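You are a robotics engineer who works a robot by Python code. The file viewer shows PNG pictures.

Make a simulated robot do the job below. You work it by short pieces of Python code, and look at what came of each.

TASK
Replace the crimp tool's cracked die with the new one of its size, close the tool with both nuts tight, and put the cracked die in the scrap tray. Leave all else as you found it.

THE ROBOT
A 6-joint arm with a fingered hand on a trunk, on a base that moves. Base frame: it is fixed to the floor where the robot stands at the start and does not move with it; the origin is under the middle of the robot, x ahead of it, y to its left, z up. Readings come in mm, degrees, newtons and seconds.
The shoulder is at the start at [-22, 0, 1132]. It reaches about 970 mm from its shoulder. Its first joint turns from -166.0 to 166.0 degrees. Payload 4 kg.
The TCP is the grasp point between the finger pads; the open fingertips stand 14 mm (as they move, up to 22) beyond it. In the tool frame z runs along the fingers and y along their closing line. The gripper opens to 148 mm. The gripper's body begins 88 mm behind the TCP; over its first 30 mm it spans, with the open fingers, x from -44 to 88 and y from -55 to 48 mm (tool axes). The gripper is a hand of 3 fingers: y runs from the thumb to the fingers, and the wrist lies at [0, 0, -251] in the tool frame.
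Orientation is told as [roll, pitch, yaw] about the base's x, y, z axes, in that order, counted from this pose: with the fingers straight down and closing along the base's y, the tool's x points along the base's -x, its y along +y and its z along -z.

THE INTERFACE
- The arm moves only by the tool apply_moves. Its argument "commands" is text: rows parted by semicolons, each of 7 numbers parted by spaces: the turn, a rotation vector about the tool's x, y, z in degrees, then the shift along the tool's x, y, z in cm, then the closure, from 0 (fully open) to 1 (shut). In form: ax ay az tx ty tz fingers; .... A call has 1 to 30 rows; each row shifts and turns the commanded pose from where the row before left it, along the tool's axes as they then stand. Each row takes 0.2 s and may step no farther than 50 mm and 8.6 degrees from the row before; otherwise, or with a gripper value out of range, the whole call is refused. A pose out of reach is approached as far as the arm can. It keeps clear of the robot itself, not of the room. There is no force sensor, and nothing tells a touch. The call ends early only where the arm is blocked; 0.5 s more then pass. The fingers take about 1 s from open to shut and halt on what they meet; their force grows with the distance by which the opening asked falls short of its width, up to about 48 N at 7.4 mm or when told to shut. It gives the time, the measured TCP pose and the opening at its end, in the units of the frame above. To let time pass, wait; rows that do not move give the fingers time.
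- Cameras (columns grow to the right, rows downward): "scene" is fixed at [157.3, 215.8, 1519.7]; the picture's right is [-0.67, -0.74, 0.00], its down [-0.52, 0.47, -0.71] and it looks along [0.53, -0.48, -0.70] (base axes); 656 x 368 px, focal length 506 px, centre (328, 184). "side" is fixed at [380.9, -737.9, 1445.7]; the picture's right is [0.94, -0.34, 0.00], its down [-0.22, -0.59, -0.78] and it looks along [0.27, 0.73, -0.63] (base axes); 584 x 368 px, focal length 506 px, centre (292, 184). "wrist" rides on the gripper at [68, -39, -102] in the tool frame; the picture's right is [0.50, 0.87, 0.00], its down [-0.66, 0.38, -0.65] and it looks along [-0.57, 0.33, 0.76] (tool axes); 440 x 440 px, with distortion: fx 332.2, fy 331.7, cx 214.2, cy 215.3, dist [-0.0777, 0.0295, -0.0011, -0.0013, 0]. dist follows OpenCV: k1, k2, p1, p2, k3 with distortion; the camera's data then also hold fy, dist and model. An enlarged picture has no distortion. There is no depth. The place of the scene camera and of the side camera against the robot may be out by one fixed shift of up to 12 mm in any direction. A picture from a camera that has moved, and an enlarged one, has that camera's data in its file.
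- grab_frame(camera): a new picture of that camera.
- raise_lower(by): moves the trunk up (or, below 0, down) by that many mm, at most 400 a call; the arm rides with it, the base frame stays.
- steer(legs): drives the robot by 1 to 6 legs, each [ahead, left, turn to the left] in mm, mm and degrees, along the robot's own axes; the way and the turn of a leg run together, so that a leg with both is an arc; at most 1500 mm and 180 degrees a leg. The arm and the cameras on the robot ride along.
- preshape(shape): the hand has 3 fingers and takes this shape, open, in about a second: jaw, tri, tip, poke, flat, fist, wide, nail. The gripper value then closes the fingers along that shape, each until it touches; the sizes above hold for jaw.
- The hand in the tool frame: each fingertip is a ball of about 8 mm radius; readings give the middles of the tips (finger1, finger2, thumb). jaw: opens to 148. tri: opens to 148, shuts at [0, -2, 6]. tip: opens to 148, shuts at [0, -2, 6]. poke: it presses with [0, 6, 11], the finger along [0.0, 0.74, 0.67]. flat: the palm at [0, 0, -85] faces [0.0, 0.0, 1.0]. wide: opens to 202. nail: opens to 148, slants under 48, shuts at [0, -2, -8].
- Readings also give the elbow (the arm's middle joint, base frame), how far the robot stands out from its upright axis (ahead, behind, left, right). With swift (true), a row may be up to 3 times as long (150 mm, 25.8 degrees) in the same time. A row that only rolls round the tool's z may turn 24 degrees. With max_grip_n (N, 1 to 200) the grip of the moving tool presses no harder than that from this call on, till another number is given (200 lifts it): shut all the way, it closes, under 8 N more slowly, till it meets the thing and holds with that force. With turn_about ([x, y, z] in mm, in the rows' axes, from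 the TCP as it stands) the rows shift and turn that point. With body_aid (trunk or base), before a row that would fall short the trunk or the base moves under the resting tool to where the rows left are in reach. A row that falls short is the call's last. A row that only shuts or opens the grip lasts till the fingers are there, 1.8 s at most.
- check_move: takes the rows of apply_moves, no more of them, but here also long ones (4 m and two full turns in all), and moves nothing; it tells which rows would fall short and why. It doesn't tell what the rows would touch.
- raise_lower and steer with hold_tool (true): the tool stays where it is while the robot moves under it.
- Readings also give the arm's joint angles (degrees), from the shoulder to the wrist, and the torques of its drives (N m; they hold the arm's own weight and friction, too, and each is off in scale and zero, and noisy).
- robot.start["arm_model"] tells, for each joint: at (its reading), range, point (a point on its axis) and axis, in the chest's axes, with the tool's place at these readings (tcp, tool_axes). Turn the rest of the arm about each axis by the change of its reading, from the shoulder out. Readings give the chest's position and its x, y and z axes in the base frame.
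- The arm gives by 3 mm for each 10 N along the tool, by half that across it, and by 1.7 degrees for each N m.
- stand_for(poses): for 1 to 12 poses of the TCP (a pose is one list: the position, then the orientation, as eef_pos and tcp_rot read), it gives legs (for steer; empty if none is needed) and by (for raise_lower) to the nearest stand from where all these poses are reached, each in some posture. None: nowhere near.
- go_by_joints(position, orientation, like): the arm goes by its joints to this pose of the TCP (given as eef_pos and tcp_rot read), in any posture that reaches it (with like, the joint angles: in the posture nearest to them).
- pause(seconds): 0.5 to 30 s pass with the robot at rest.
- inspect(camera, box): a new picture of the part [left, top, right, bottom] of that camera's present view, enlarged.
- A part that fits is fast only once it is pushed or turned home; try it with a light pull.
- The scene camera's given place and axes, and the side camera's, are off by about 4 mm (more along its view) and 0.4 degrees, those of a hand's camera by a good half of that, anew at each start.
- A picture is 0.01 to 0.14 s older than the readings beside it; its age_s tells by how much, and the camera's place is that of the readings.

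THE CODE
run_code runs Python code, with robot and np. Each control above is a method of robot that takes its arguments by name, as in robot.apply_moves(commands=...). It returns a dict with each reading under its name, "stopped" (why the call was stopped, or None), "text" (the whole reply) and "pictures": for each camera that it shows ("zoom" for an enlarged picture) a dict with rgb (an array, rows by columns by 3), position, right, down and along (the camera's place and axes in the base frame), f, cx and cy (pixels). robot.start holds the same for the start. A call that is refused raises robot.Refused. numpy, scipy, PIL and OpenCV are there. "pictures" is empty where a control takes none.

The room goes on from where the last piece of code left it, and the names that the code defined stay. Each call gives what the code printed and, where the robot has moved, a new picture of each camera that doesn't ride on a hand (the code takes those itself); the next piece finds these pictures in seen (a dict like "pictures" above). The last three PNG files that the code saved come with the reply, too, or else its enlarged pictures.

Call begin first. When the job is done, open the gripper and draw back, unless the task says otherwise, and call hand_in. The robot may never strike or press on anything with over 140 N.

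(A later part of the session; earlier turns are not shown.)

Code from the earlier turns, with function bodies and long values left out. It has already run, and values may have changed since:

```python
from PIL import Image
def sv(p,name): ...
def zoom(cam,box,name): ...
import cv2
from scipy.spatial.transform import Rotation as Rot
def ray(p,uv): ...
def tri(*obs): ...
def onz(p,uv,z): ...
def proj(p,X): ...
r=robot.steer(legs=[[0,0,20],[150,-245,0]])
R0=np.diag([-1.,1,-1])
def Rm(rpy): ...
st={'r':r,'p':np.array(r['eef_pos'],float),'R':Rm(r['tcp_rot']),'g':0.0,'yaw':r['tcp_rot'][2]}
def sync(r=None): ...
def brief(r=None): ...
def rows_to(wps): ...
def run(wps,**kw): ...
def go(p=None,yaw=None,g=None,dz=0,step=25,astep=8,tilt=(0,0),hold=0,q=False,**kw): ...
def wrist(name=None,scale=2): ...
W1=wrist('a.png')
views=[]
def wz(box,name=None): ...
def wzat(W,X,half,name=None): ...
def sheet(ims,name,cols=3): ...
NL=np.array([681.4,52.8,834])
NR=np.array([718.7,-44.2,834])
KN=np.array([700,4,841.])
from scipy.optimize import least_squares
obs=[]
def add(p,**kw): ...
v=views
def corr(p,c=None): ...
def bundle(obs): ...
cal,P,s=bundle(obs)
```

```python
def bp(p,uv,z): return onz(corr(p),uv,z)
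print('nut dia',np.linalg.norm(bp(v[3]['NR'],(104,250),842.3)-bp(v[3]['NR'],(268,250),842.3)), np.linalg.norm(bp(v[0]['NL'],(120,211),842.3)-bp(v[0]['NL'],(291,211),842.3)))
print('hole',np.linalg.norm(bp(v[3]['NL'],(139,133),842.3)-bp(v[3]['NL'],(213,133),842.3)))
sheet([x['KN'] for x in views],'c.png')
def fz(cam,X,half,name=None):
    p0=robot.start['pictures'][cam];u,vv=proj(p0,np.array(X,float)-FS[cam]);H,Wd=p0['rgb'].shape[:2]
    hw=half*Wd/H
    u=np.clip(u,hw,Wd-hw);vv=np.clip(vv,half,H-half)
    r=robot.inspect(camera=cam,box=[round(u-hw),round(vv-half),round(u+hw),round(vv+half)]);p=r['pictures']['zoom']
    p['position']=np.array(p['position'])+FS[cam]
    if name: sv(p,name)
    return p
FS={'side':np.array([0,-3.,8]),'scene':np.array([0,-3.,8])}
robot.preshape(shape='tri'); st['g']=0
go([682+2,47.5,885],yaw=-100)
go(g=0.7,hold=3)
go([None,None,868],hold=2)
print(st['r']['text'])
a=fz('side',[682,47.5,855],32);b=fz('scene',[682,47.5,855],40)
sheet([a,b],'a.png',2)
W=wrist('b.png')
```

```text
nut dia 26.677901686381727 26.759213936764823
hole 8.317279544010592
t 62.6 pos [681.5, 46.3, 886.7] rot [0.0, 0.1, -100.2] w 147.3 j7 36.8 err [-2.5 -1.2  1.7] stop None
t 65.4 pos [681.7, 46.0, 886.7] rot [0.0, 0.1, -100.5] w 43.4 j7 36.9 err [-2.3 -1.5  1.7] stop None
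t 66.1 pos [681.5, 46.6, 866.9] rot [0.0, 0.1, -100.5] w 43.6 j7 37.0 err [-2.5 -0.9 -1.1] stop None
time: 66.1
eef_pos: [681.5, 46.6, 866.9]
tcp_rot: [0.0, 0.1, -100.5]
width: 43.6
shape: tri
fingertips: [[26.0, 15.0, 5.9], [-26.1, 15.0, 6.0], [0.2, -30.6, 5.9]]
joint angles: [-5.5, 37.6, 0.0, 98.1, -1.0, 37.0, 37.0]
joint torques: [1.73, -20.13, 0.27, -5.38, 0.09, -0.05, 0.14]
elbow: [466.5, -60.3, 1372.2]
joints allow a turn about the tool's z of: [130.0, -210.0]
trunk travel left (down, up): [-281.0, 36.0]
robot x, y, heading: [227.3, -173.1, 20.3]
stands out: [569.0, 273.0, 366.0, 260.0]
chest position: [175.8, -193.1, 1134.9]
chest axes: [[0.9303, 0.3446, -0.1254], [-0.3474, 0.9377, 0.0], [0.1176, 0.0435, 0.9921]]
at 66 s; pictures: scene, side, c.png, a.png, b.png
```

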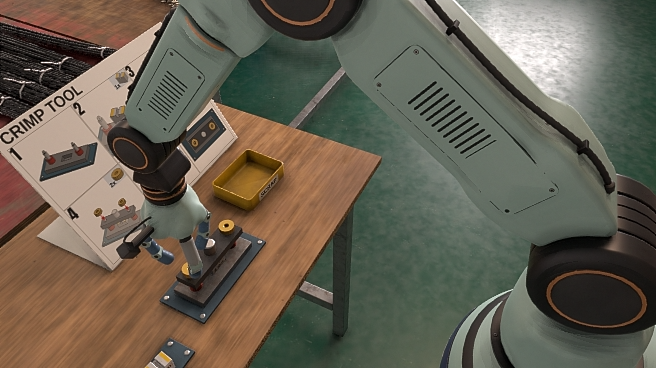

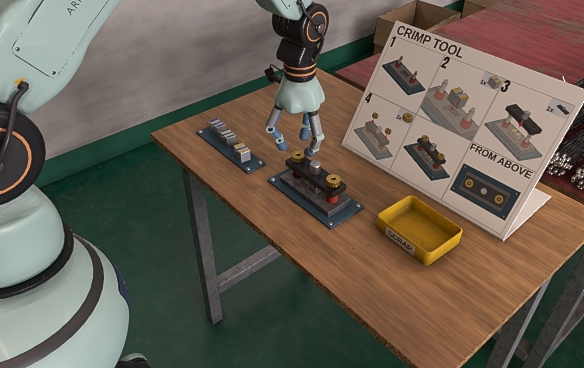

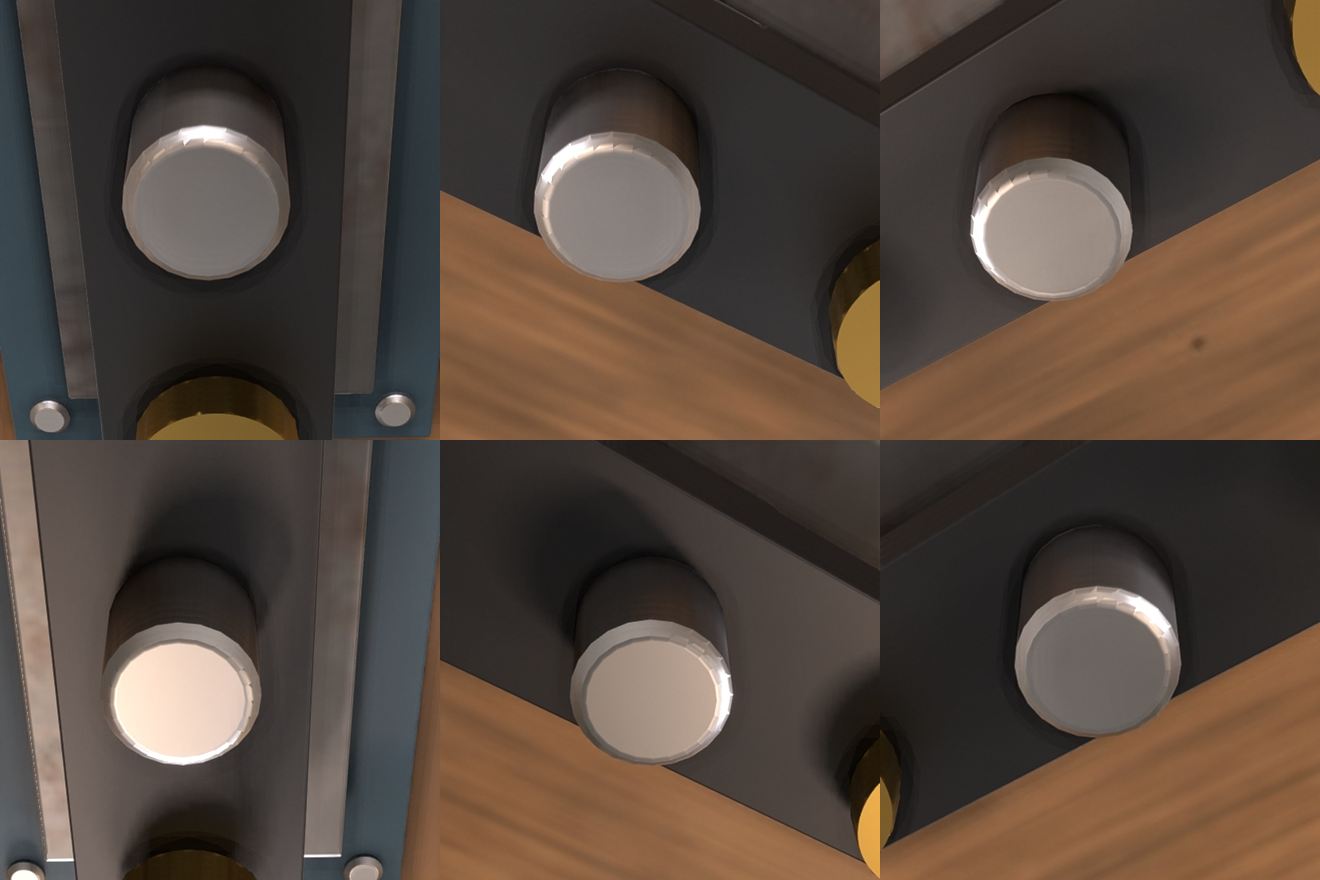

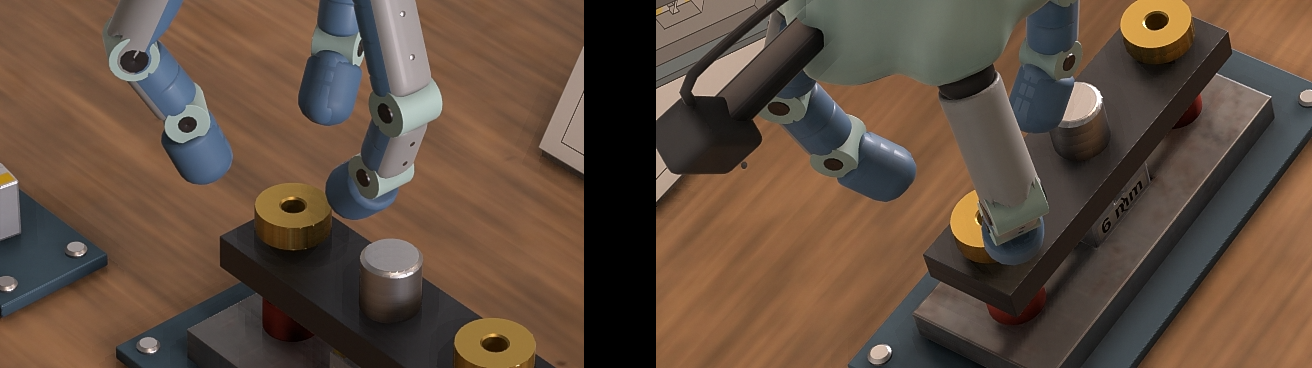

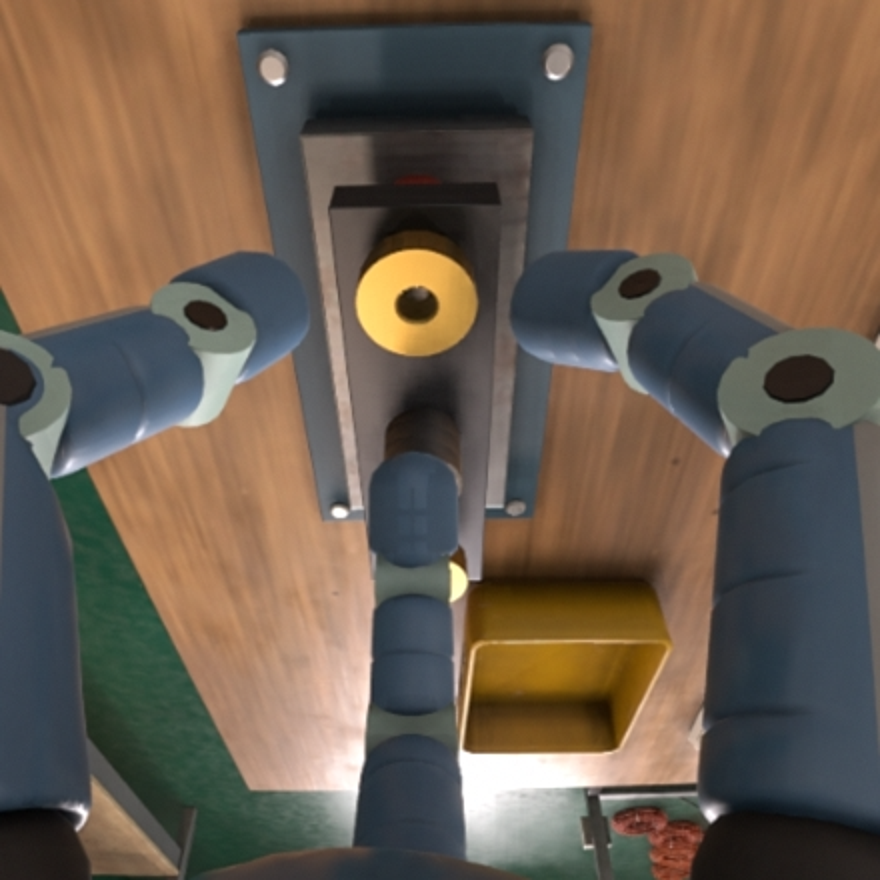

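```python
def tips(r=None):
    r=r or st['r']; return np.array(r['eef_pos'])+np.array(r['fingertips'])@Rm(r['tcp_rot']).T
def draw(p,balls=(),pts=(),polys=(),scale=2):
    q=corr(p); im=cv2.resize(p['rgb'],None,fx=scale,fy=scale,interpolation=cv2.INTER_CUBIC)
    T=lambda X:(proj(q,X)+.5)*scale-.5
    for X,rad in balls:
        d=np.array(X)-q['position'];d/=np.linalg.norm(d);e1=np.cross(d,[0,0,1.]);e1/=np.linalg.norm(e1);e2=np.cross(d,e1)
        pp=np.array([T(X+rad*(np.cos(t)*e1+np.sin(t)*e2)) for t in np.linspace(0,6.2832,40)])
        cv2.polylines(im,[np.int32(np.round(pp*16))],True,(255,0,0),1,cv2.LINE_AA,4)
    for X in pts:
        u=T(X);cv2.drawMarker(im,(int(round(u[0])),int(round(u[1]))),(0,255,0),cv2.MARKER_CROSS,9,1)
    for L in polys:
        pp=np.array([T(X) for X in L]);cv2.polylines(im,[np.int32(np.round(pp*16))],True,(0,255,255),1,cv2.LINE_AA,4)
    return im
def circ(c,rad): return [np.array(c)+rad*np.array([np.cos(t),np.sin(t),0]) for t in np.linspace(0,6.2832,40)]
B=[(t,8) for t in tips()]
PL=[circ(P['NL'],13.3),circ(P['NR'],13.3)]
Z=wz([90,70,330,310])
sheet([draw(Z,B,P.values(),PL)],'a.png',1)
sheet([draw(a,B,P.values(),PL)],'b.png',1)
sheet([draw(b,B,P.values(),PL)],'c.png',1)
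add(W,NL=(417/2-.25,303/2-.25),rFL=(273/2-.25,68/2-.25),rBL=(559/2-.25,63/2-.25),rFR=(340/2-.25,512/2-.25),rBR=(516/2-.25,508/2-.25),bFL=(329/2-.25,208/2-.25),bBL=(499/2-.25,205/2-.25))
for i,uv in enumerate([(206,211),(177,214),(172,237),(182,262),(211,262),(218,229)]): add(v[i]['KN'],KN=uv)
cal,P,s=bundle(obs)
for k in P: print(k,P[k])
```

```text
rms 0.5201101329732416 cal [-0.344  0.118  0.04   2.118  1.853 -1.344]
KN [699.728   0.18  844.683]
NL [681.303  49.307 836.156]
NR [717.963 -49.18  836.741]
bBL [693.652  72.999 822.275]
bBR [742.436 -58.299 823.933]
bFL [656.335  58.966 822.284]
bFR [705.866 -72.253 822.267]
rBL [705.834  98.416 769.241]
rBR [767.658 -70.252 770.4  ]
rFL [631.63   70.132 769.505]
rFR [694.62  -96.808 770.606]
at 66 s; pictures: a.png, b.png, c.png
```

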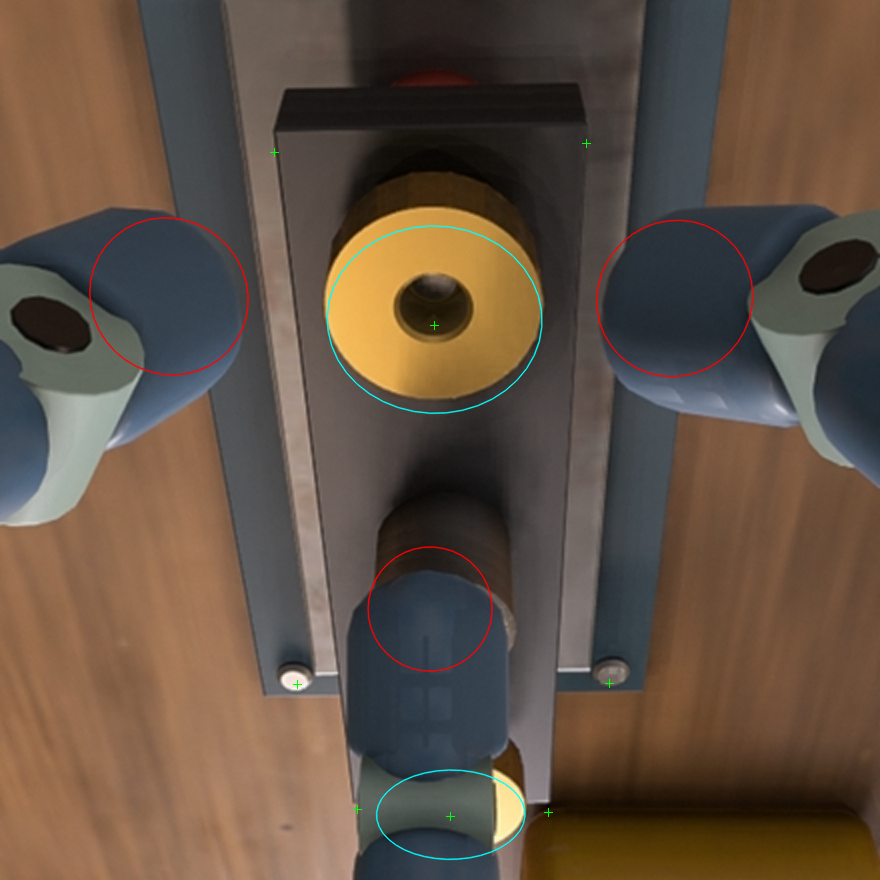

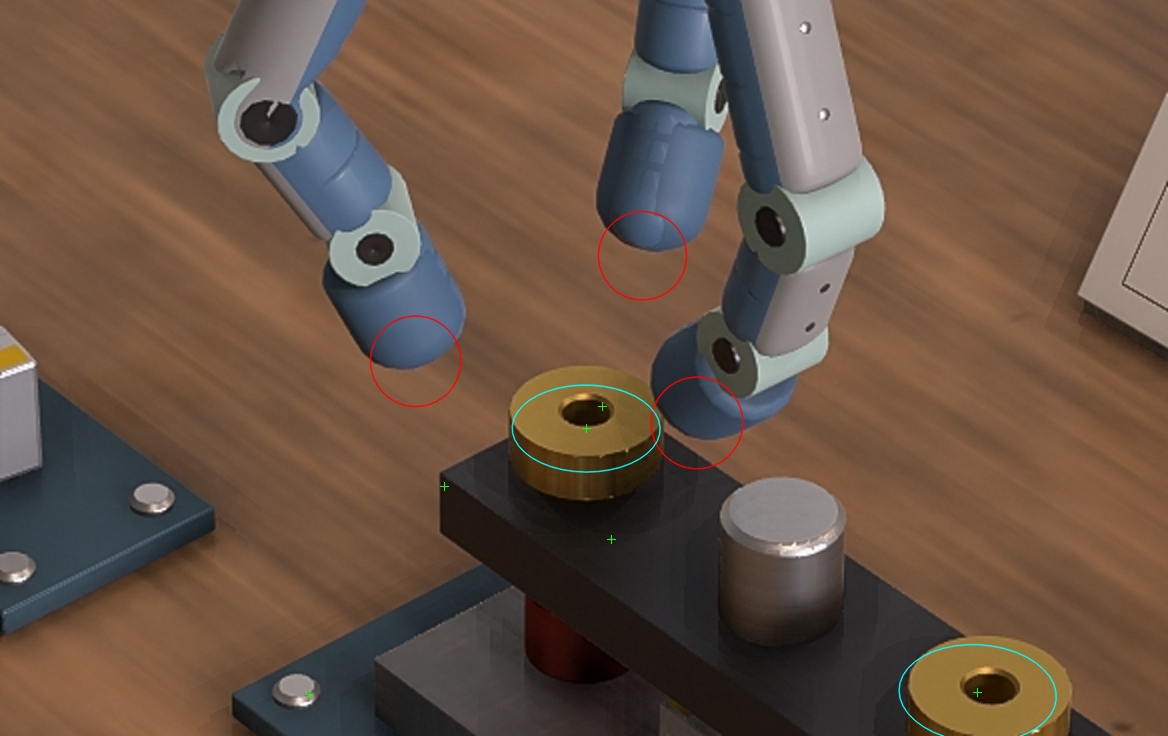

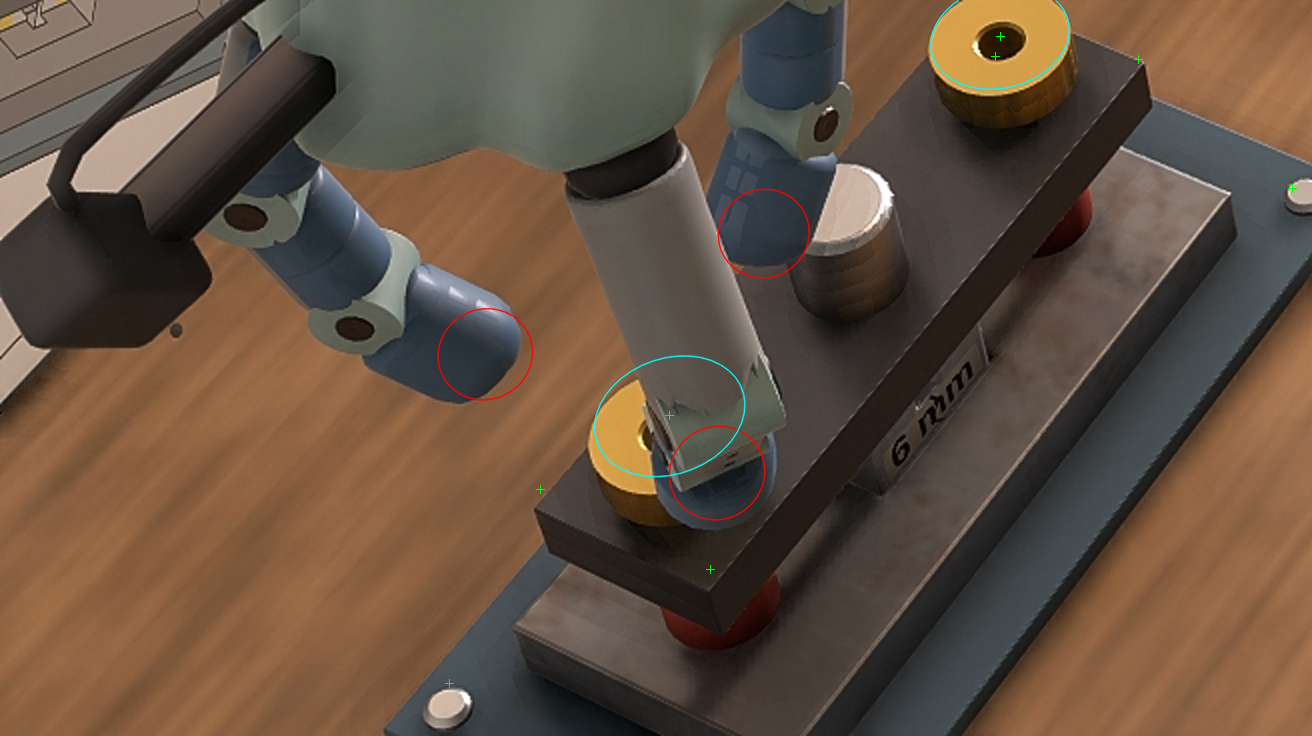

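```python
from scipy.ndimage import map_coordinates, gaussian_filter
def fitcirc(p,c,rad,win=2.5,sign=-1,chan=None,it=3):
    q=corr(p);img=p['rgb'].astype(float)
    f=gaussian_filter(img[...,0]+img[...,1]-1.3*img[...,2] if chan is None else img@np.array(chan),0.8)
    c=np.array(c,float).copy()
    for k in range(it):
        pts=[]
        for t in np.linspace(0,6.2832,72,endpoint=False):
            e=np.array([np.cos(t),np.sin(t),0]);rs=np.linspace(rad-win,rad+win,41)
            u0,u1=proj(q,c+rs[0]*e),proj(q,c+rs[-1]*e)
            uv=u0+(u1-u0)*np.linspace(0,1,41)[:,None]
            if uv.min()<2 or uv[:,0].max()>f.shape[1]-3 or uv[:,1].max()>f.shape[0]-3: continue
            g=np.gradient(map_coordinates(f,[uv[:,1],uv[:,0]],order=1)); g=np.abs(g) if sign==0 else g*sign
            i=np.argmax(g)
            if 0<i<40: pts.append(onz(q,uv[i],c[2])[:2])
        if len(pts)<30: return None
        pts=np.array(pts)
        s=least_squares(lambda x:np.linalg.norm(pts-x[:2],axis=1)-x[2],[c[0],c[1],rad],loss='cauchy',f_scale=0.15)
        c[:2]=s.x[:2];rad=s.x[2];win=max(1.0,win*0.6)
    return c,rad,float(np.mean(np.abs(s.fun)<0.3))*len(pts)/72,proj(q,c)
for vv in views:
    print([fitcirc(vv[k],P[k],13.9,4) for k in('NL','NR')])
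go(dz=25);go(g=0,hold=2,q=True)
v2=[]
for pos,y in [((700,60,880),-100),((700,60,950),-100),((665,30,900),-100),((735,-50,880),80),((735,-50,950),80),((690,-70,900),80),((670,-10,950),-10),((690,-6,875),-10),((740,10,950),-190),((705,2,875),-190)]:
    go(pos,yaw=y,hold=2,q=True)
    W=wrist()
    v2.append({'W':W,'NL':wzat(W,P['NL'],55),'NR':wzat(W,P['NR'],55)})
sheet([x['W'] for x in v2],'a.png',4)
for vv in v2:
    print([fitcirc(vv[k],P[k],13.9,4) for k in('NL','NR')])
```

```text
[(array([681.263,  49.912, 836.156]), np.float64(13.924508564110765), 0.8888888888888888, array([205.352, 213.511])), (array([718.028, -48.934, 836.741]), np.float64(13.874986795363087), 0.5555555555555556, array([206.008,  32.187]))]
[(array([681.612,  49.927, 836.156]), np.float64(13.889348937702175), 0.9722222222222222, array([183.302, 214.529])), (array([718.026, -48.536, 836.741]), np.float64(13.787553124047307), 0.9444444444444444, array([170.682, 204.835]))]
[(array([681.951,  49.678, 836.156]), np.float64(13.888940005592646), 1.0, array([163.105, 238.868])), (array([718.144, -48.342, 836.741]), np.float64(13.794233943802023), 1.0, array([174.06, 233.21]))]
[(array([681.231,  48.729, 836.156]), np.float64(13.9637685991929), 0.7777777777777778, array([175.752, 135.013])), (array([718.19 , -49.928, 836.741]), np.float64(13.927171649675353), 1.0, array([185.536, 250.322]))]
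[(array([680.29 ,  48.897, 836.156]), np.float64(14.019208981482022), 0.9305555555555556, array([214.304, 260.214])), (array([717.393, -50.593, 836.741]), np.float64(14.055403197040095), 1.0, array([207.691, 261.377]))]
[(array([681.555,  50.294, 836.156]), np.float64(13.89743250420222), 0.9166666666666666, array([213.342, 224.741])), (array([718.63 , -48.313, 836.741]), np.float64(13.873275030762372), 0.9027777777777778, array([221.045, 228.337]))]
t 66.8 pos [683.0, 47.0, 892.5] rot [0.0, 0.2, -100.4] w 43.6 j7 37.0 err [-1.  -0.5 -0.5] stop None
[(array([682.34 ,  47.707, 836.156]), np.float64(13.932695253259494), 1.0, array([200.211, 234.06 ])), (array([719.279, -50.724, 836.741]), np.float64(13.930385600779847), 1.0, array([207.689, 219.582]))]
[(array([681.292,  47.901, 836.156]), np.float64(13.841448846962328), 1.0, array([196.356, 233.054])), (array([717.859, -49.99 , 836.741]), np.float64(13.854548836121747), 1.0, array([202.529, 218.205]))]
[(array([681.613,  48.587, 836.156]), np.float64(13.879352553643882), 1.0, array([185.549, 231.186])), (array([718.074, -49.483, 836.741]), np.float64(13.8597700353627), 1.0, array([197.545, 216.315]))]
[(array([679.758,  51.2  , 836.156]), np.float64(14.007687755319887), 0.8888888888888888, array([201.54 , 220.203])), (array([717.038, -48.35 , 836.741]), np.float64(13.918317072989417), 0.8333333333333334, array([195.433, 228.209]))]
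[(array([681.901,  50.623, 836.156]), np.float64(13.953574981004508), 0.9444444444444444, array([194.197, 221.202])), (array([718.806, -48.547, 836.741]), np.float64(13.906505568559453), 0.8472222222222222, array([188.339, 226.533]))]
[(array([682.102,  50.262, 836.156]), np.float64(13.964350524153849), 0.9166666666666666, array([199.41 , 218.408])), (array([718.921, -49.103, 836.741]), np.float64(13.879487336409161), 0.9305555555555556, array([191.637, 222.172]))]
[(array([683.797,  48.802, 836.156]), np.float64(13.968226114981196), 1.0, array([184.488, 234.18 ])), (array([720.271, -50.098, 836.741]), np.float64(13.912772591768784), 0.9861111111111112, array([196.52 , 232.848]))]
[(array([681.84 ,  49.525, 836.156]), np.float64(13.930862908679654), 0.9722222222222222, array([184.023, 222.061])), (array([718.205, -49.06 , 836.741]), np.float64(13.848122881374149), 0.9861111111111112, array([200.136, 224.853]))]
[(array([682.181,  48.012, 836.156]), np.float64(13.775746084218829), 0.7916666666666666, array([210.542, 220.189])), (array([718.875, -49.701, 836.741]), np.float64(13.774536488012922), 0.9444444444444444, array([198.423, 217.86 ]))]
[(array([681.425,  49.66 , 836.156]), np.float64(13.920213031555939), 0.8194444444444444, array([197.102, 222.175])), (array([718.577, -49.22 , 836.741]), np.float64(13.941104000424613), 0.9861111111111112, array([186.558, 214.848]))]
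at 90 s; pictures: scene, side, a.png
```

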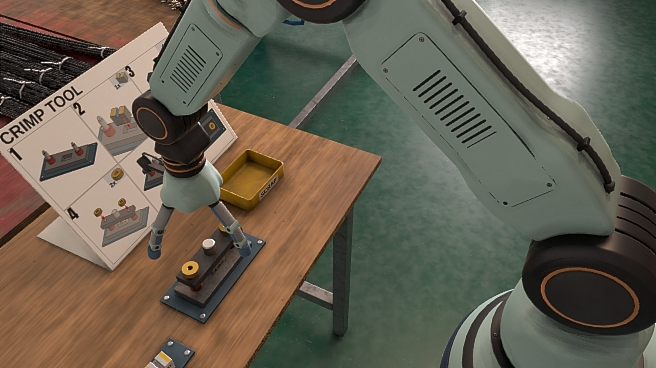

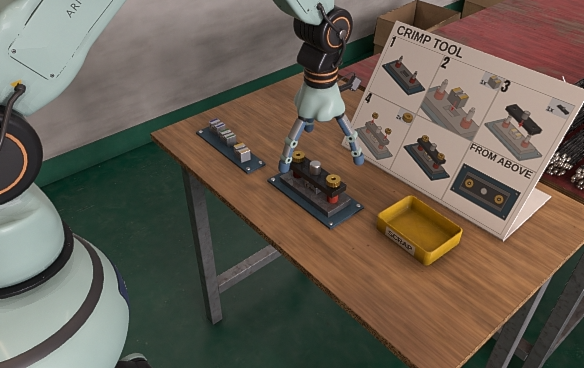

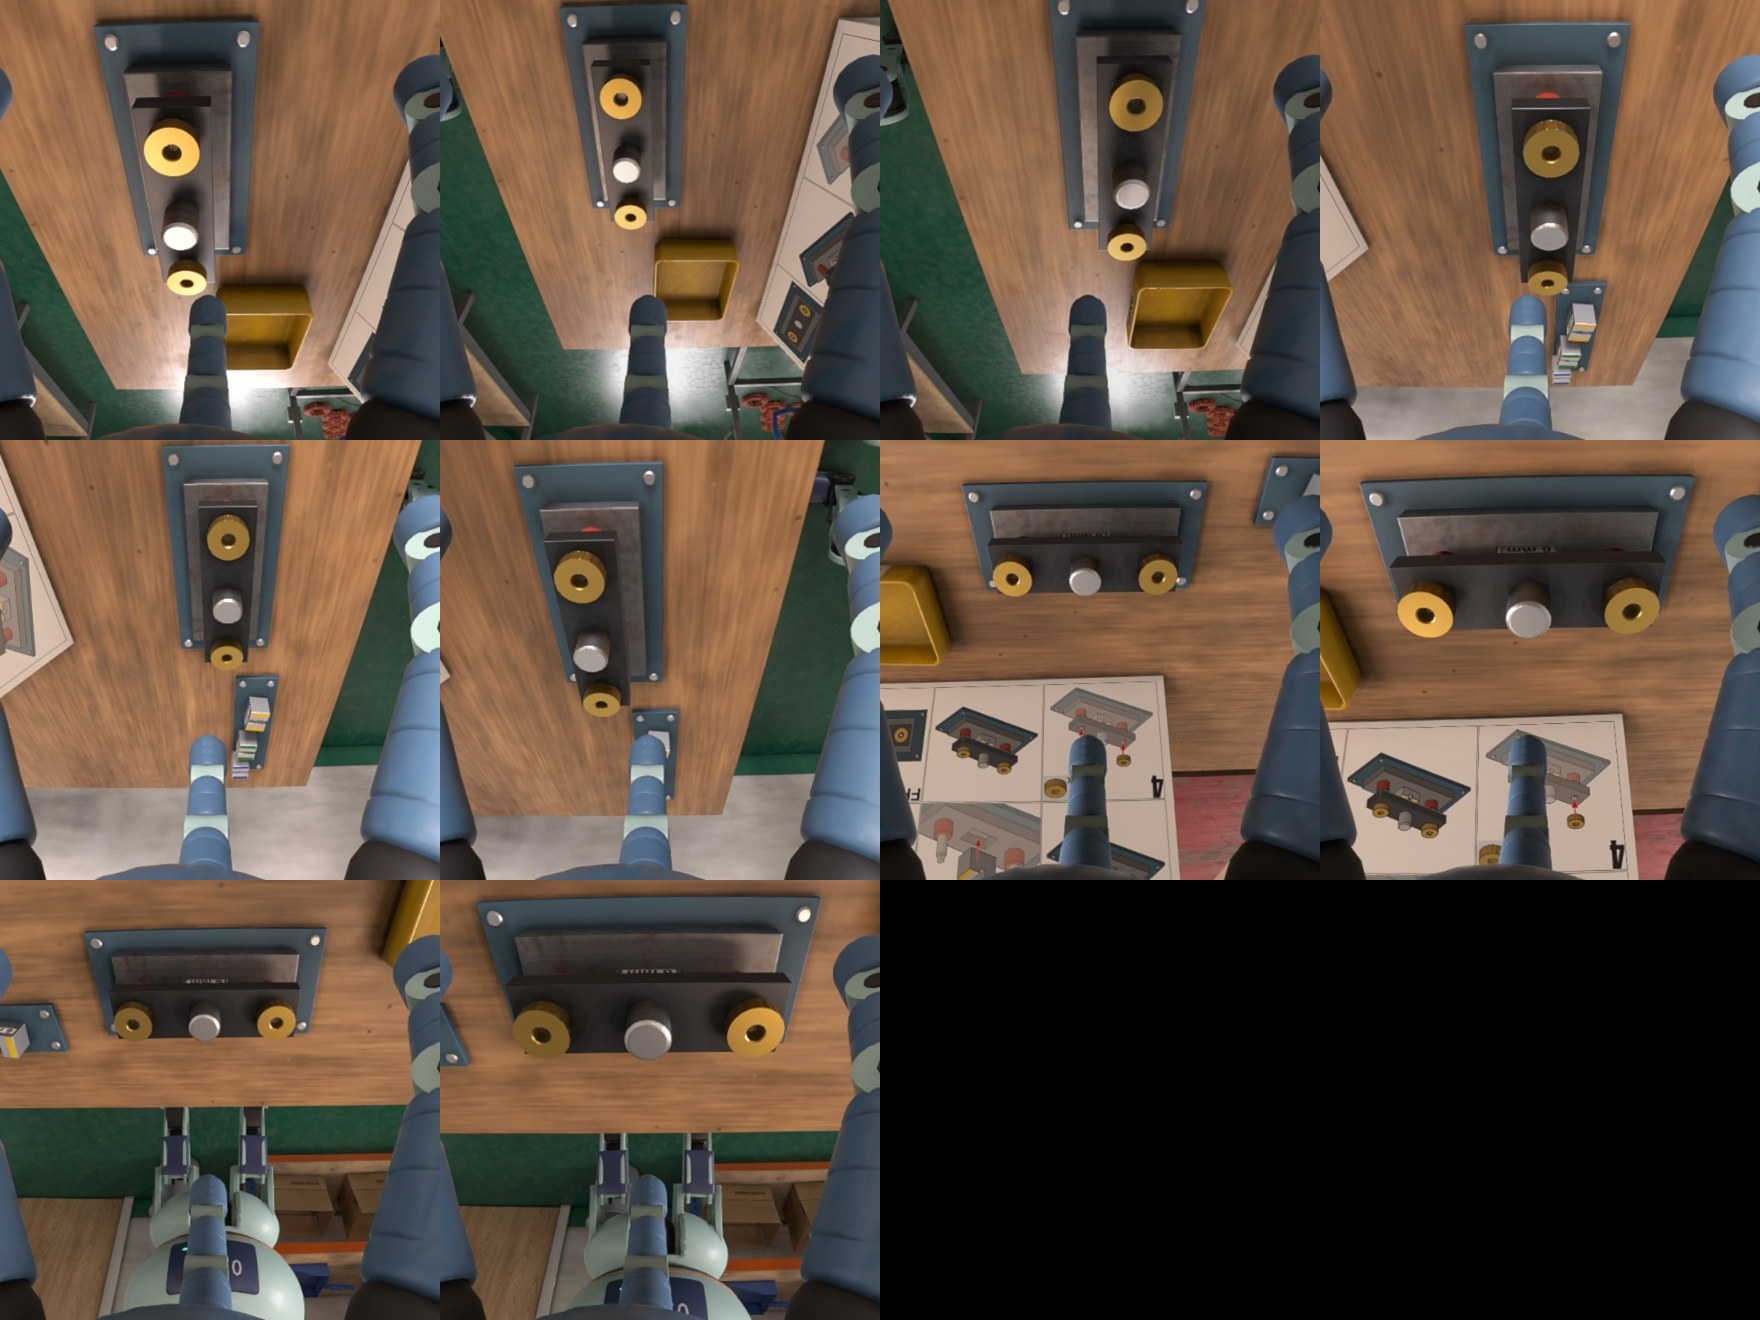

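```python
obs=[o for o in obs if not(o[0] in('NL','NR') and o[1].get('dist') is None)]
for vv in views+v2:
    for k in('NL','NR'):
        f=fitcirc(vv[k],P[k],13.9,4)
        if f is not None and f[2]>0.5: obs.append((k,vv[k],f[3]))
def bundle2(obs,sp=0.4,sr=0.12,so=0.2):
    names=sorted({o[0] for o in obs});keys=sorted({tuple(o[1]['tcp']) for o in obs})
    X0=[tri(*[(corr(p),uv) for k,p,uv in obs if k==n])[0] for n in names];m=6+3*len(names)
    def f(x):
        res=[]
        for k,p,uv in obs:
            X=x[6+3*names.index(k):9+3*names.index(k)];q=corr(p,x[:6])
            j=keys.index(tuple(p['tcp']));e=x[m+6*j:m+6*j+6]
            X=X+e[:3]+np.cross(np.radians(e[3:]),X-p['tcp'])
            res+=list((proj(q,X)-uv)/p['f']*np.linalg.norm(X-q['position'])/(so if p.get('dist') is None else 2*so))
        e=x[m:].reshape(-1,6)
        return np.r_[res,x[:3]/0.3,x[3:6]/2.0,(e[:,:3]/sp).ravel(),(e[:,3:]/sr).ravel()]
    s=least_squares(f,np.r_[cal,np.ravel(X0),np.zeros(6*len(keys))])
    cov=np.linalg.inv(s.jac.T@s.jac);sd=np.sqrt(np.diag(cov))
    print('rms',np.sqrt(np.mean(s.fun[:2*len(obs)]**2))*so,'cal',s.x[:6],'sd',sd[:6]);print('pose err rms',s.x[m:].reshape(-1,6).std(0))
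    for i,n in enumerate(names): print(n,s.x[6+3*i:9+3*i],sd[6+3*i:9+3*i])
    return s.x[:6],{n:s.x[6+3*i:9+3*i] for i,n in enumerate(names)},s
cal,P,s=bundle2(obs)
print(np.linalg.norm(P['NL']-P['NR']),np.degrees(np.arctan2(*(P['NL']-P['NR'])[[1,0]]))-90)
```

```text
rms 0.0985716482002294 cal [-0.202  0.246 -0.046  1.104  2.537  0.041] sd [0.068 0.082 0.173 0.426 0.381 1.997]
pose err rms [0.435 0.418 0.4   0.056 0.058 0.037]
KN [699.988   0.002 844.006] [0.14  0.145 2.066]
NL [681.754  48.667 836.582] [0.188 0.199 2.067]
NR [718.234 -48.671 836.57 ] [0.203 0.215 2.066]
bBL [693.884  72.224 821.709] [0.259 0.288 2.094]
bBR [742.988 -58.128 822.335] [0.31  0.328 2.105]
bFL [656.981  58.429 821.545] [0.281 0.292 2.098]
bFR [705.886 -72.162 821.942] [0.285 0.358 2.107]
rBL [705.652  97.212 769.118] [0.346 0.411 2.199]
rBR [767.919 -69.567 769.554] [0.432 0.444 2.23 ]
rFL [632.358  69.686 769.303] [0.375 0.368 2.196]
rFR [694.771 -96.762 769.97 ] [0.362 0.511 2.23 ]
103.94925749320598 20.544508681297074
at 90 s; pictures: none, as the robot has not moved
```

```python
def settle(target,n=2,tol=0.5,axes=(1,1,1),**kw):
    for i in range(n):
        e=(np.array(target,float)-np.array(st['r']['eef_pos']))*np.array(axes)
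        if np.abs(e).max()<tol: break
        go(st['p']+e,hold=1,q=True,**kw)
    brief()
go([700,0,880],yaw=-100,q=True)
go(g=0.97,hold=4,q=True,max_grip_n=10)
go([700,0,866],hold=1);settle([700,0,866])
for i in range(13):
    r=go(dz=-1,q=True,hold=1)
    print(round(st['p'][2],1),r['eef_pos'],r['tcp_rot'],r['fingertips'],r['joint torques'][1],r['joint torques'][3],r['joint torques'][5])
    if r['eef_pos'][2]-st['p'][2]>3.0 or np.mean([t[2] for t in r['fingertips']])<3: break
a=fz('side',[700,0,850],32,'a.png')
go(dz=20)
```

```text
t 96.7 pos [697.1, -0.0, 866.4] rot [-0.3, 0.4, -100.5] w 3.6 j7 29.9 err [-2.9 -0.   0.4] stop None
t 97.8 pos [699.9, -0.7, 868.2] rot [-0.2, 0.5, -100.5] w 3.6 j7 29.7 err [-2.   0.3  0.6] stop None
866.6 [700.0, -1.2, 865.1] [-0.2, 0.5, -100.5] [[8.9, 5.4, 5.7], [-8.4, 5.1, 6.1], [0.5, -10.0, 5.8]] -19.81 -5.18 0.0
865.6 [699.1, 0.3, 864.8] [-0.2, 0.5, -100.5] [[8.9, 5.4, 5.7], [-8.4, 5.1, 6.1], [0.5, -10.0, 5.8]] -19.52 -5.18 0.05
864.6 [698.5, 0.2, 864.0] [-0.2, 0.5, -100.5] [[8.9, 5.4, 5.7], [-8.4, 5.1, 6.1], [0.5, -10.0, 5.8]] -19.94 -4.59 0.14
863.6 [699.3, -0.3, 863.7] [-0.2, 0.5, -100.5] [[8.9, 5.4, 5.7], [-8.4, 5.1, 6.1], [0.5, -10.0, 5.8]] -19.57 -5.9 -0.01
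862.6 [699.7, -0.1, 861.5] [-0.2, 0.5, -100.5] [[8.9, 5.4, 5.7], [-8.4, 5.1, 6.1], [0.5, -10.0, 5.8]] -19.46 -5.25 0.09
861.6 [700.1, -0.9, 860.0] [-0.2, 0.5, -100.5] [[8.9, 5.4, 5.7], [-8.4, 5.1, 6.1], [0.5, -10.0, 5.8]] -19.84 -5.65 -0.01
860.6 [698.1, 1.6, 859.1] [-0.2, 0.5, -100.5] [[8.9, 5.4, 5.7], [-8.4, 5.1, 6.1], [0.5, -10.0, 5.8]] -19.48 -5.87 0.0
859.6 [699.0, -0.1, 859.9] [-0.2, 0.5, -100.5] [[8.9, 5.4, 5.7], [-8.4, 5.1, 6.1], [0.5, -10.0, 5.8]] -19.99 -4.88 0.09
858.6 [699.5, -0.4, 857.0] [-0.2, 0.5, -100.5] [[8.9, 5.4, 5.7], [-8.4, 5.1, 6.1], [0.5, -10.0, 5.8]] -19.83 -4.87 0.01
857.6 [699.3, 0.4, 856.7] [-0.2, 0.5, -100.5] [[9.0, 5.6, 4.7], [-9.6, 5.3, 5.6], [0.5, -10.0, 5.8]] -18.89 -4.77 0.01
856.6 [699.3, 0.4, 856.8] [-0.2, 0.5, -100.5] [[8.6, 4.2, 5.7], [-9.6, 5.3, 5.6], [0.5, -10.0, 5.8]] -18.74 -4.09 0.11
855.6 [699.1, 0.4, 857.1] [-0.1, 0.6, -100.5] [[7.6, 5.0, 6.3], [-8.6, 5.3, 6.8], [0.5, -10.0, 5.8]] -16.57 -2.91 0.33
854.6 [699.3, 0.4, 857.1] [-0.1, 0.6, -100.5] [[7.6, 5.0, 6.3], [-8.6, 5.3, 6.8], [0.5, -10.0, 5.8]] -15.73 -3.46 0.24
t 105.7 pos [699.8, 0.9, 873.6] rot [-0.2, 0.5, -100.5] w 3.9 j7 29.8 err [-2.1  1.9 -1. ] stop None
at 106 s; pictures: scene, side, a.png
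```

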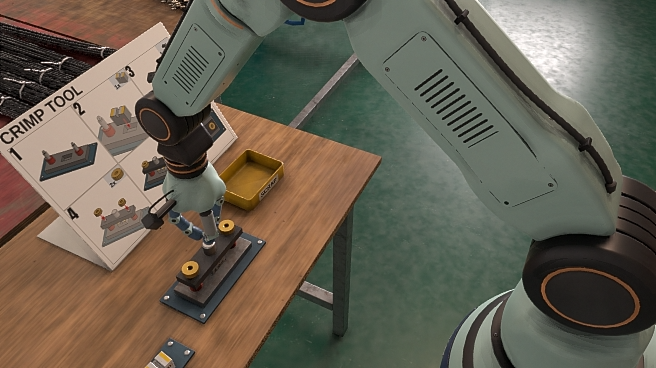

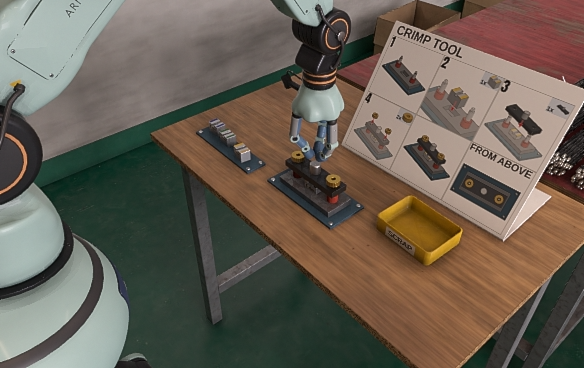

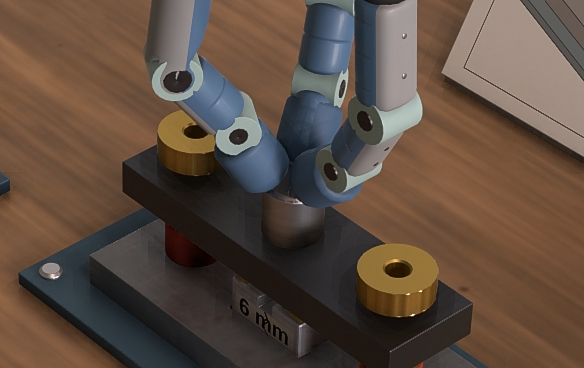

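```python
go([700,0,900],yaw=-80,q=True)
ims=[]
for sh in ['jaw','tip','wide','tri']:
    robot.preshape(shape=sh);st['g']=0
    r=go(g=0.8 if sh!='wide' else 0.86,hold=6,q=True,max_grip_n=200);print(sh,r['width'],r['fingertips'])
    a=fz('side',[700,0,925],32);ims.append(draw(a,[(t,8) for t in tips()],scale=1))
sheet(ims,'a.png',2)
Wf=wz([0,60,320,380]);sheet([draw(Wf,[(t,8) for t in tips()])],'b.png',1)
```

```text
jaw 29.6 [[20.5, 11.1, 5.6], [-19.7, 11.4, 6.2], [0.2, -22.4, 6.1]]
tip 28.6 [[18.1, 11.5, 5.7], [-20.1, 11.5, 6.2], [0.6, -22.4, 6.2]]
wide 27.2 [[19.0, 11.1, 6.6], [-19.0, 11.5, 6.9], [0.1, -22.0, 5.5]]
tri 28.9 [[19.1, 11.1, 5.9], [-20.1, 11.2, 5.5], [-0.3, -22.6, 5.9]]
at 126 s; pictures: scene, side, a.png, b.png
```

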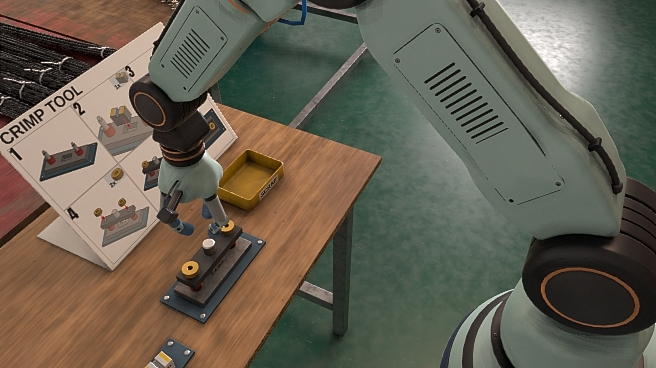

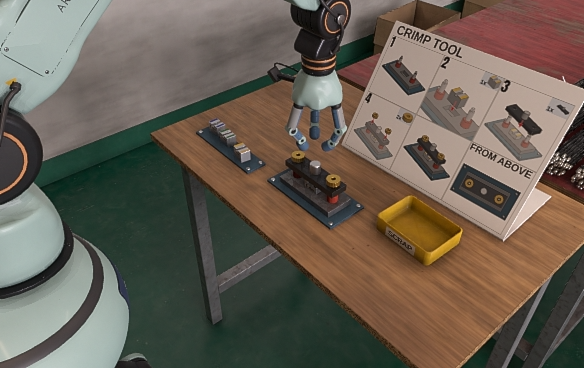

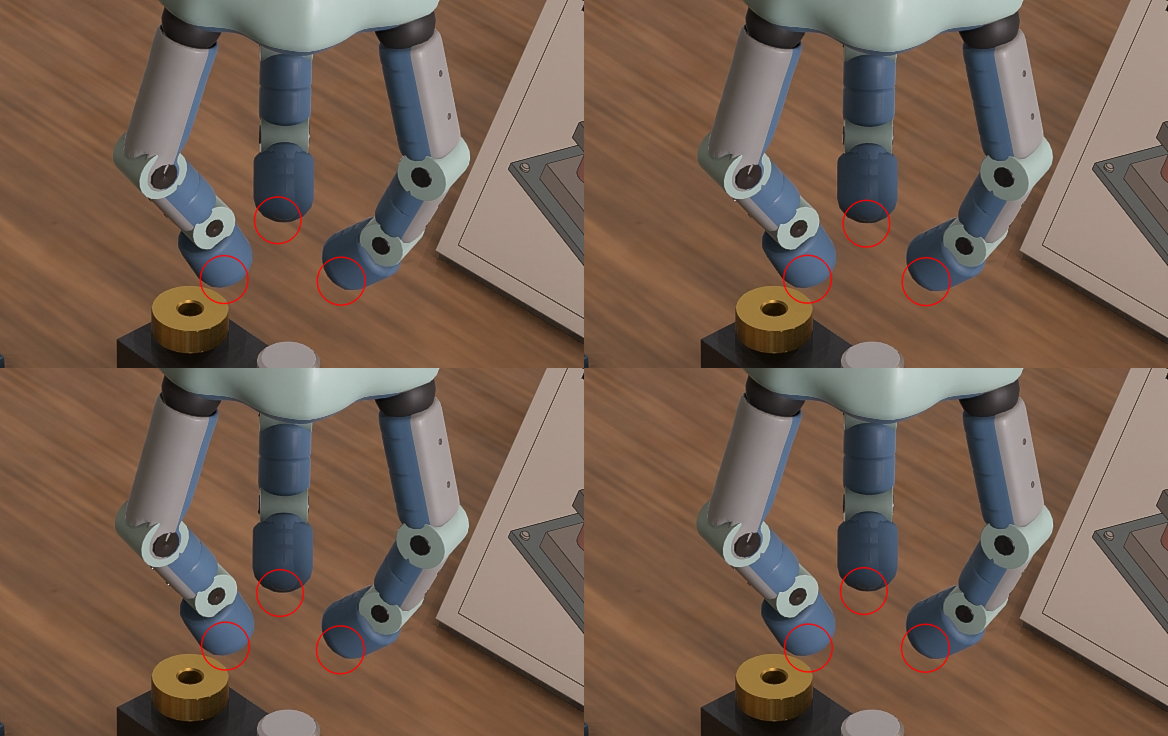

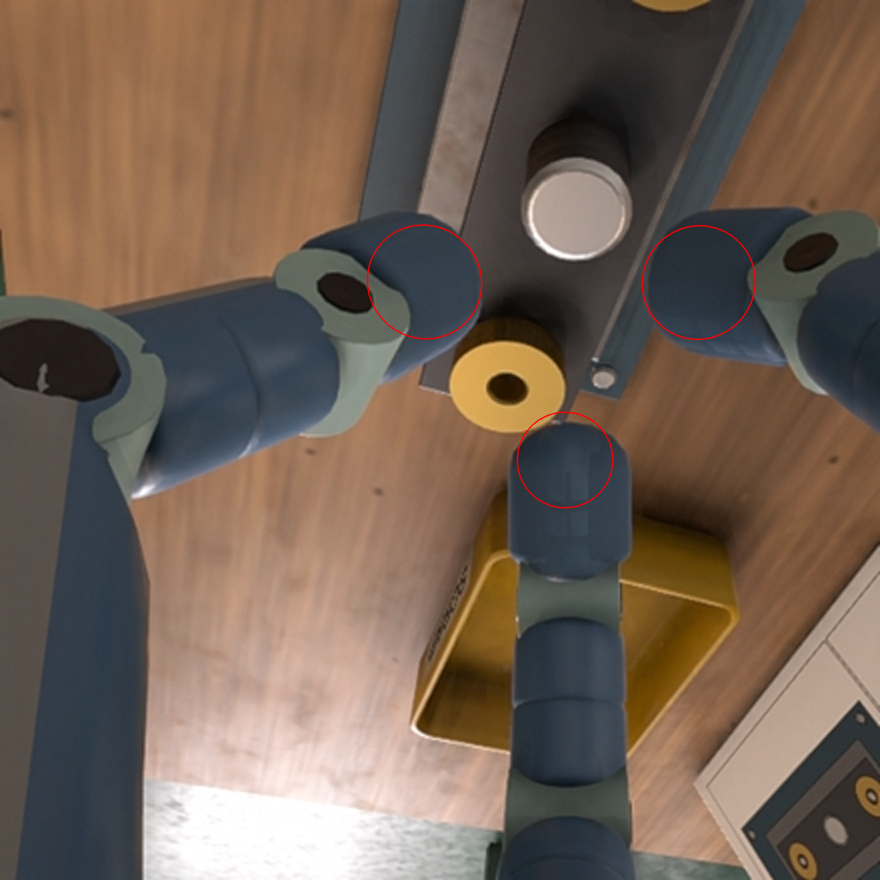

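```python
hist=[]
_run0=run
def run(wps,**kw):
    r=_run0(wps,**kw)
    hist.append((np.array(r['eef_pos'])-st['p'], Rot.from_matrix(Rm(r['tcp_rot'])@st['R'].T).as_rotvec(degrees=True)))
    return r
def offs(n=4):
    e=np.mean([h[0] for h in hist[-n:]],0);a=np.mean([h[1] for h in hist[-n:]],0);return e,a
def recal(n=4):
    # move my record of the commanded pose onto the mean of the last free-air readings
    e,a=offs(n);st['p']=st['p']+e;st['R']=Rot.from_rotvec(a,degrees=True).as_matrix()@st['R'];st['yaw']+=a[2];hist.clear();print('recal',e,a)
def tq(r=None):
    r=r or st['r'];return r['joint torques']
NLx=np.array([681.75,48.67]);NRx=np.array([718.23,-48.67])
go([*NLx,880],yaw=-40,g=0.74,hold=2)
for y in(-10,-75,-40,-74.5): go([*NLx,866],yaw=y,hold=1)
recal()
go([*NLx,850],yaw=-74.5,step=8,hold=1)
go([*NLx,838.5],step=4,hold=1);print(tq(),st['r']['fingertips'])
a=fz('side',[*NLx,840],32);b=fz('scene',[*NLx,840],40);sheet([a,b],'a.png',2)
Z=wz([110,110,310,310]);sheet([draw(Z,[(t,8) for t in tips()],[],[circ(P['NL'],14)])],'b.png',1)
```

```text
t 127.4 pos [679.7, 49.5, 877.0] rot [0.2, 0.2, -40.4] w 37.7 j7 -23.2 err [-2.   0.8 -3. ] stop None
t 128.7 pos [680.5, 48.3, 864.8] rot [0.4, 0.5, -10.1] w 37.7 j7 -53.6 err [-1.2 -0.4 -1.2] stop None
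t 130.9 pos [680.2, 48.2, 865.2] rot [0.2, 0.3, -75.4] w 37.7 j7 12.1 err [-1.5 -0.5 -0.8] stop None
t 132.2 pos [679.4, 49.4, 866.5] rot [0.2, 0.3, -40.4] w 37.7 j7 -23.3 err [-2.4  0.7  0.5] stop None
t 133.6 pos [679.3, 49.5, 866.4] rot [0.2, 0.4, -74.9] w 37.7 j7 11.4 err [-2.5  0.8  0.4] stop None
recal [-1.9    0.18  -0.275] [ 0.402  0.08  -0.326]
t 134.4 pos [682.5, 49.2, 851.6] rot [0.1, 0.4, -74.6] w 37.7 j7 11.0 err [0.8 0.5 1.6] stop None
t 135.3 pos [682.2, 49.1, 838.8] rot [0.1, 0.4, -74.6] w 37.7 j7 11.0 err [0.5 0.4 0.3] stop None
[1.61, -20.66, 0.63, -4.65, 0.13, -0.06, 0.13] [[24.1, 13.2, 5.7], [-22.0, 12.9, 5.8], [-0.6, -27.1, 6.4]]
at 135 s; pictures: scene, side, a.png, b.png
```

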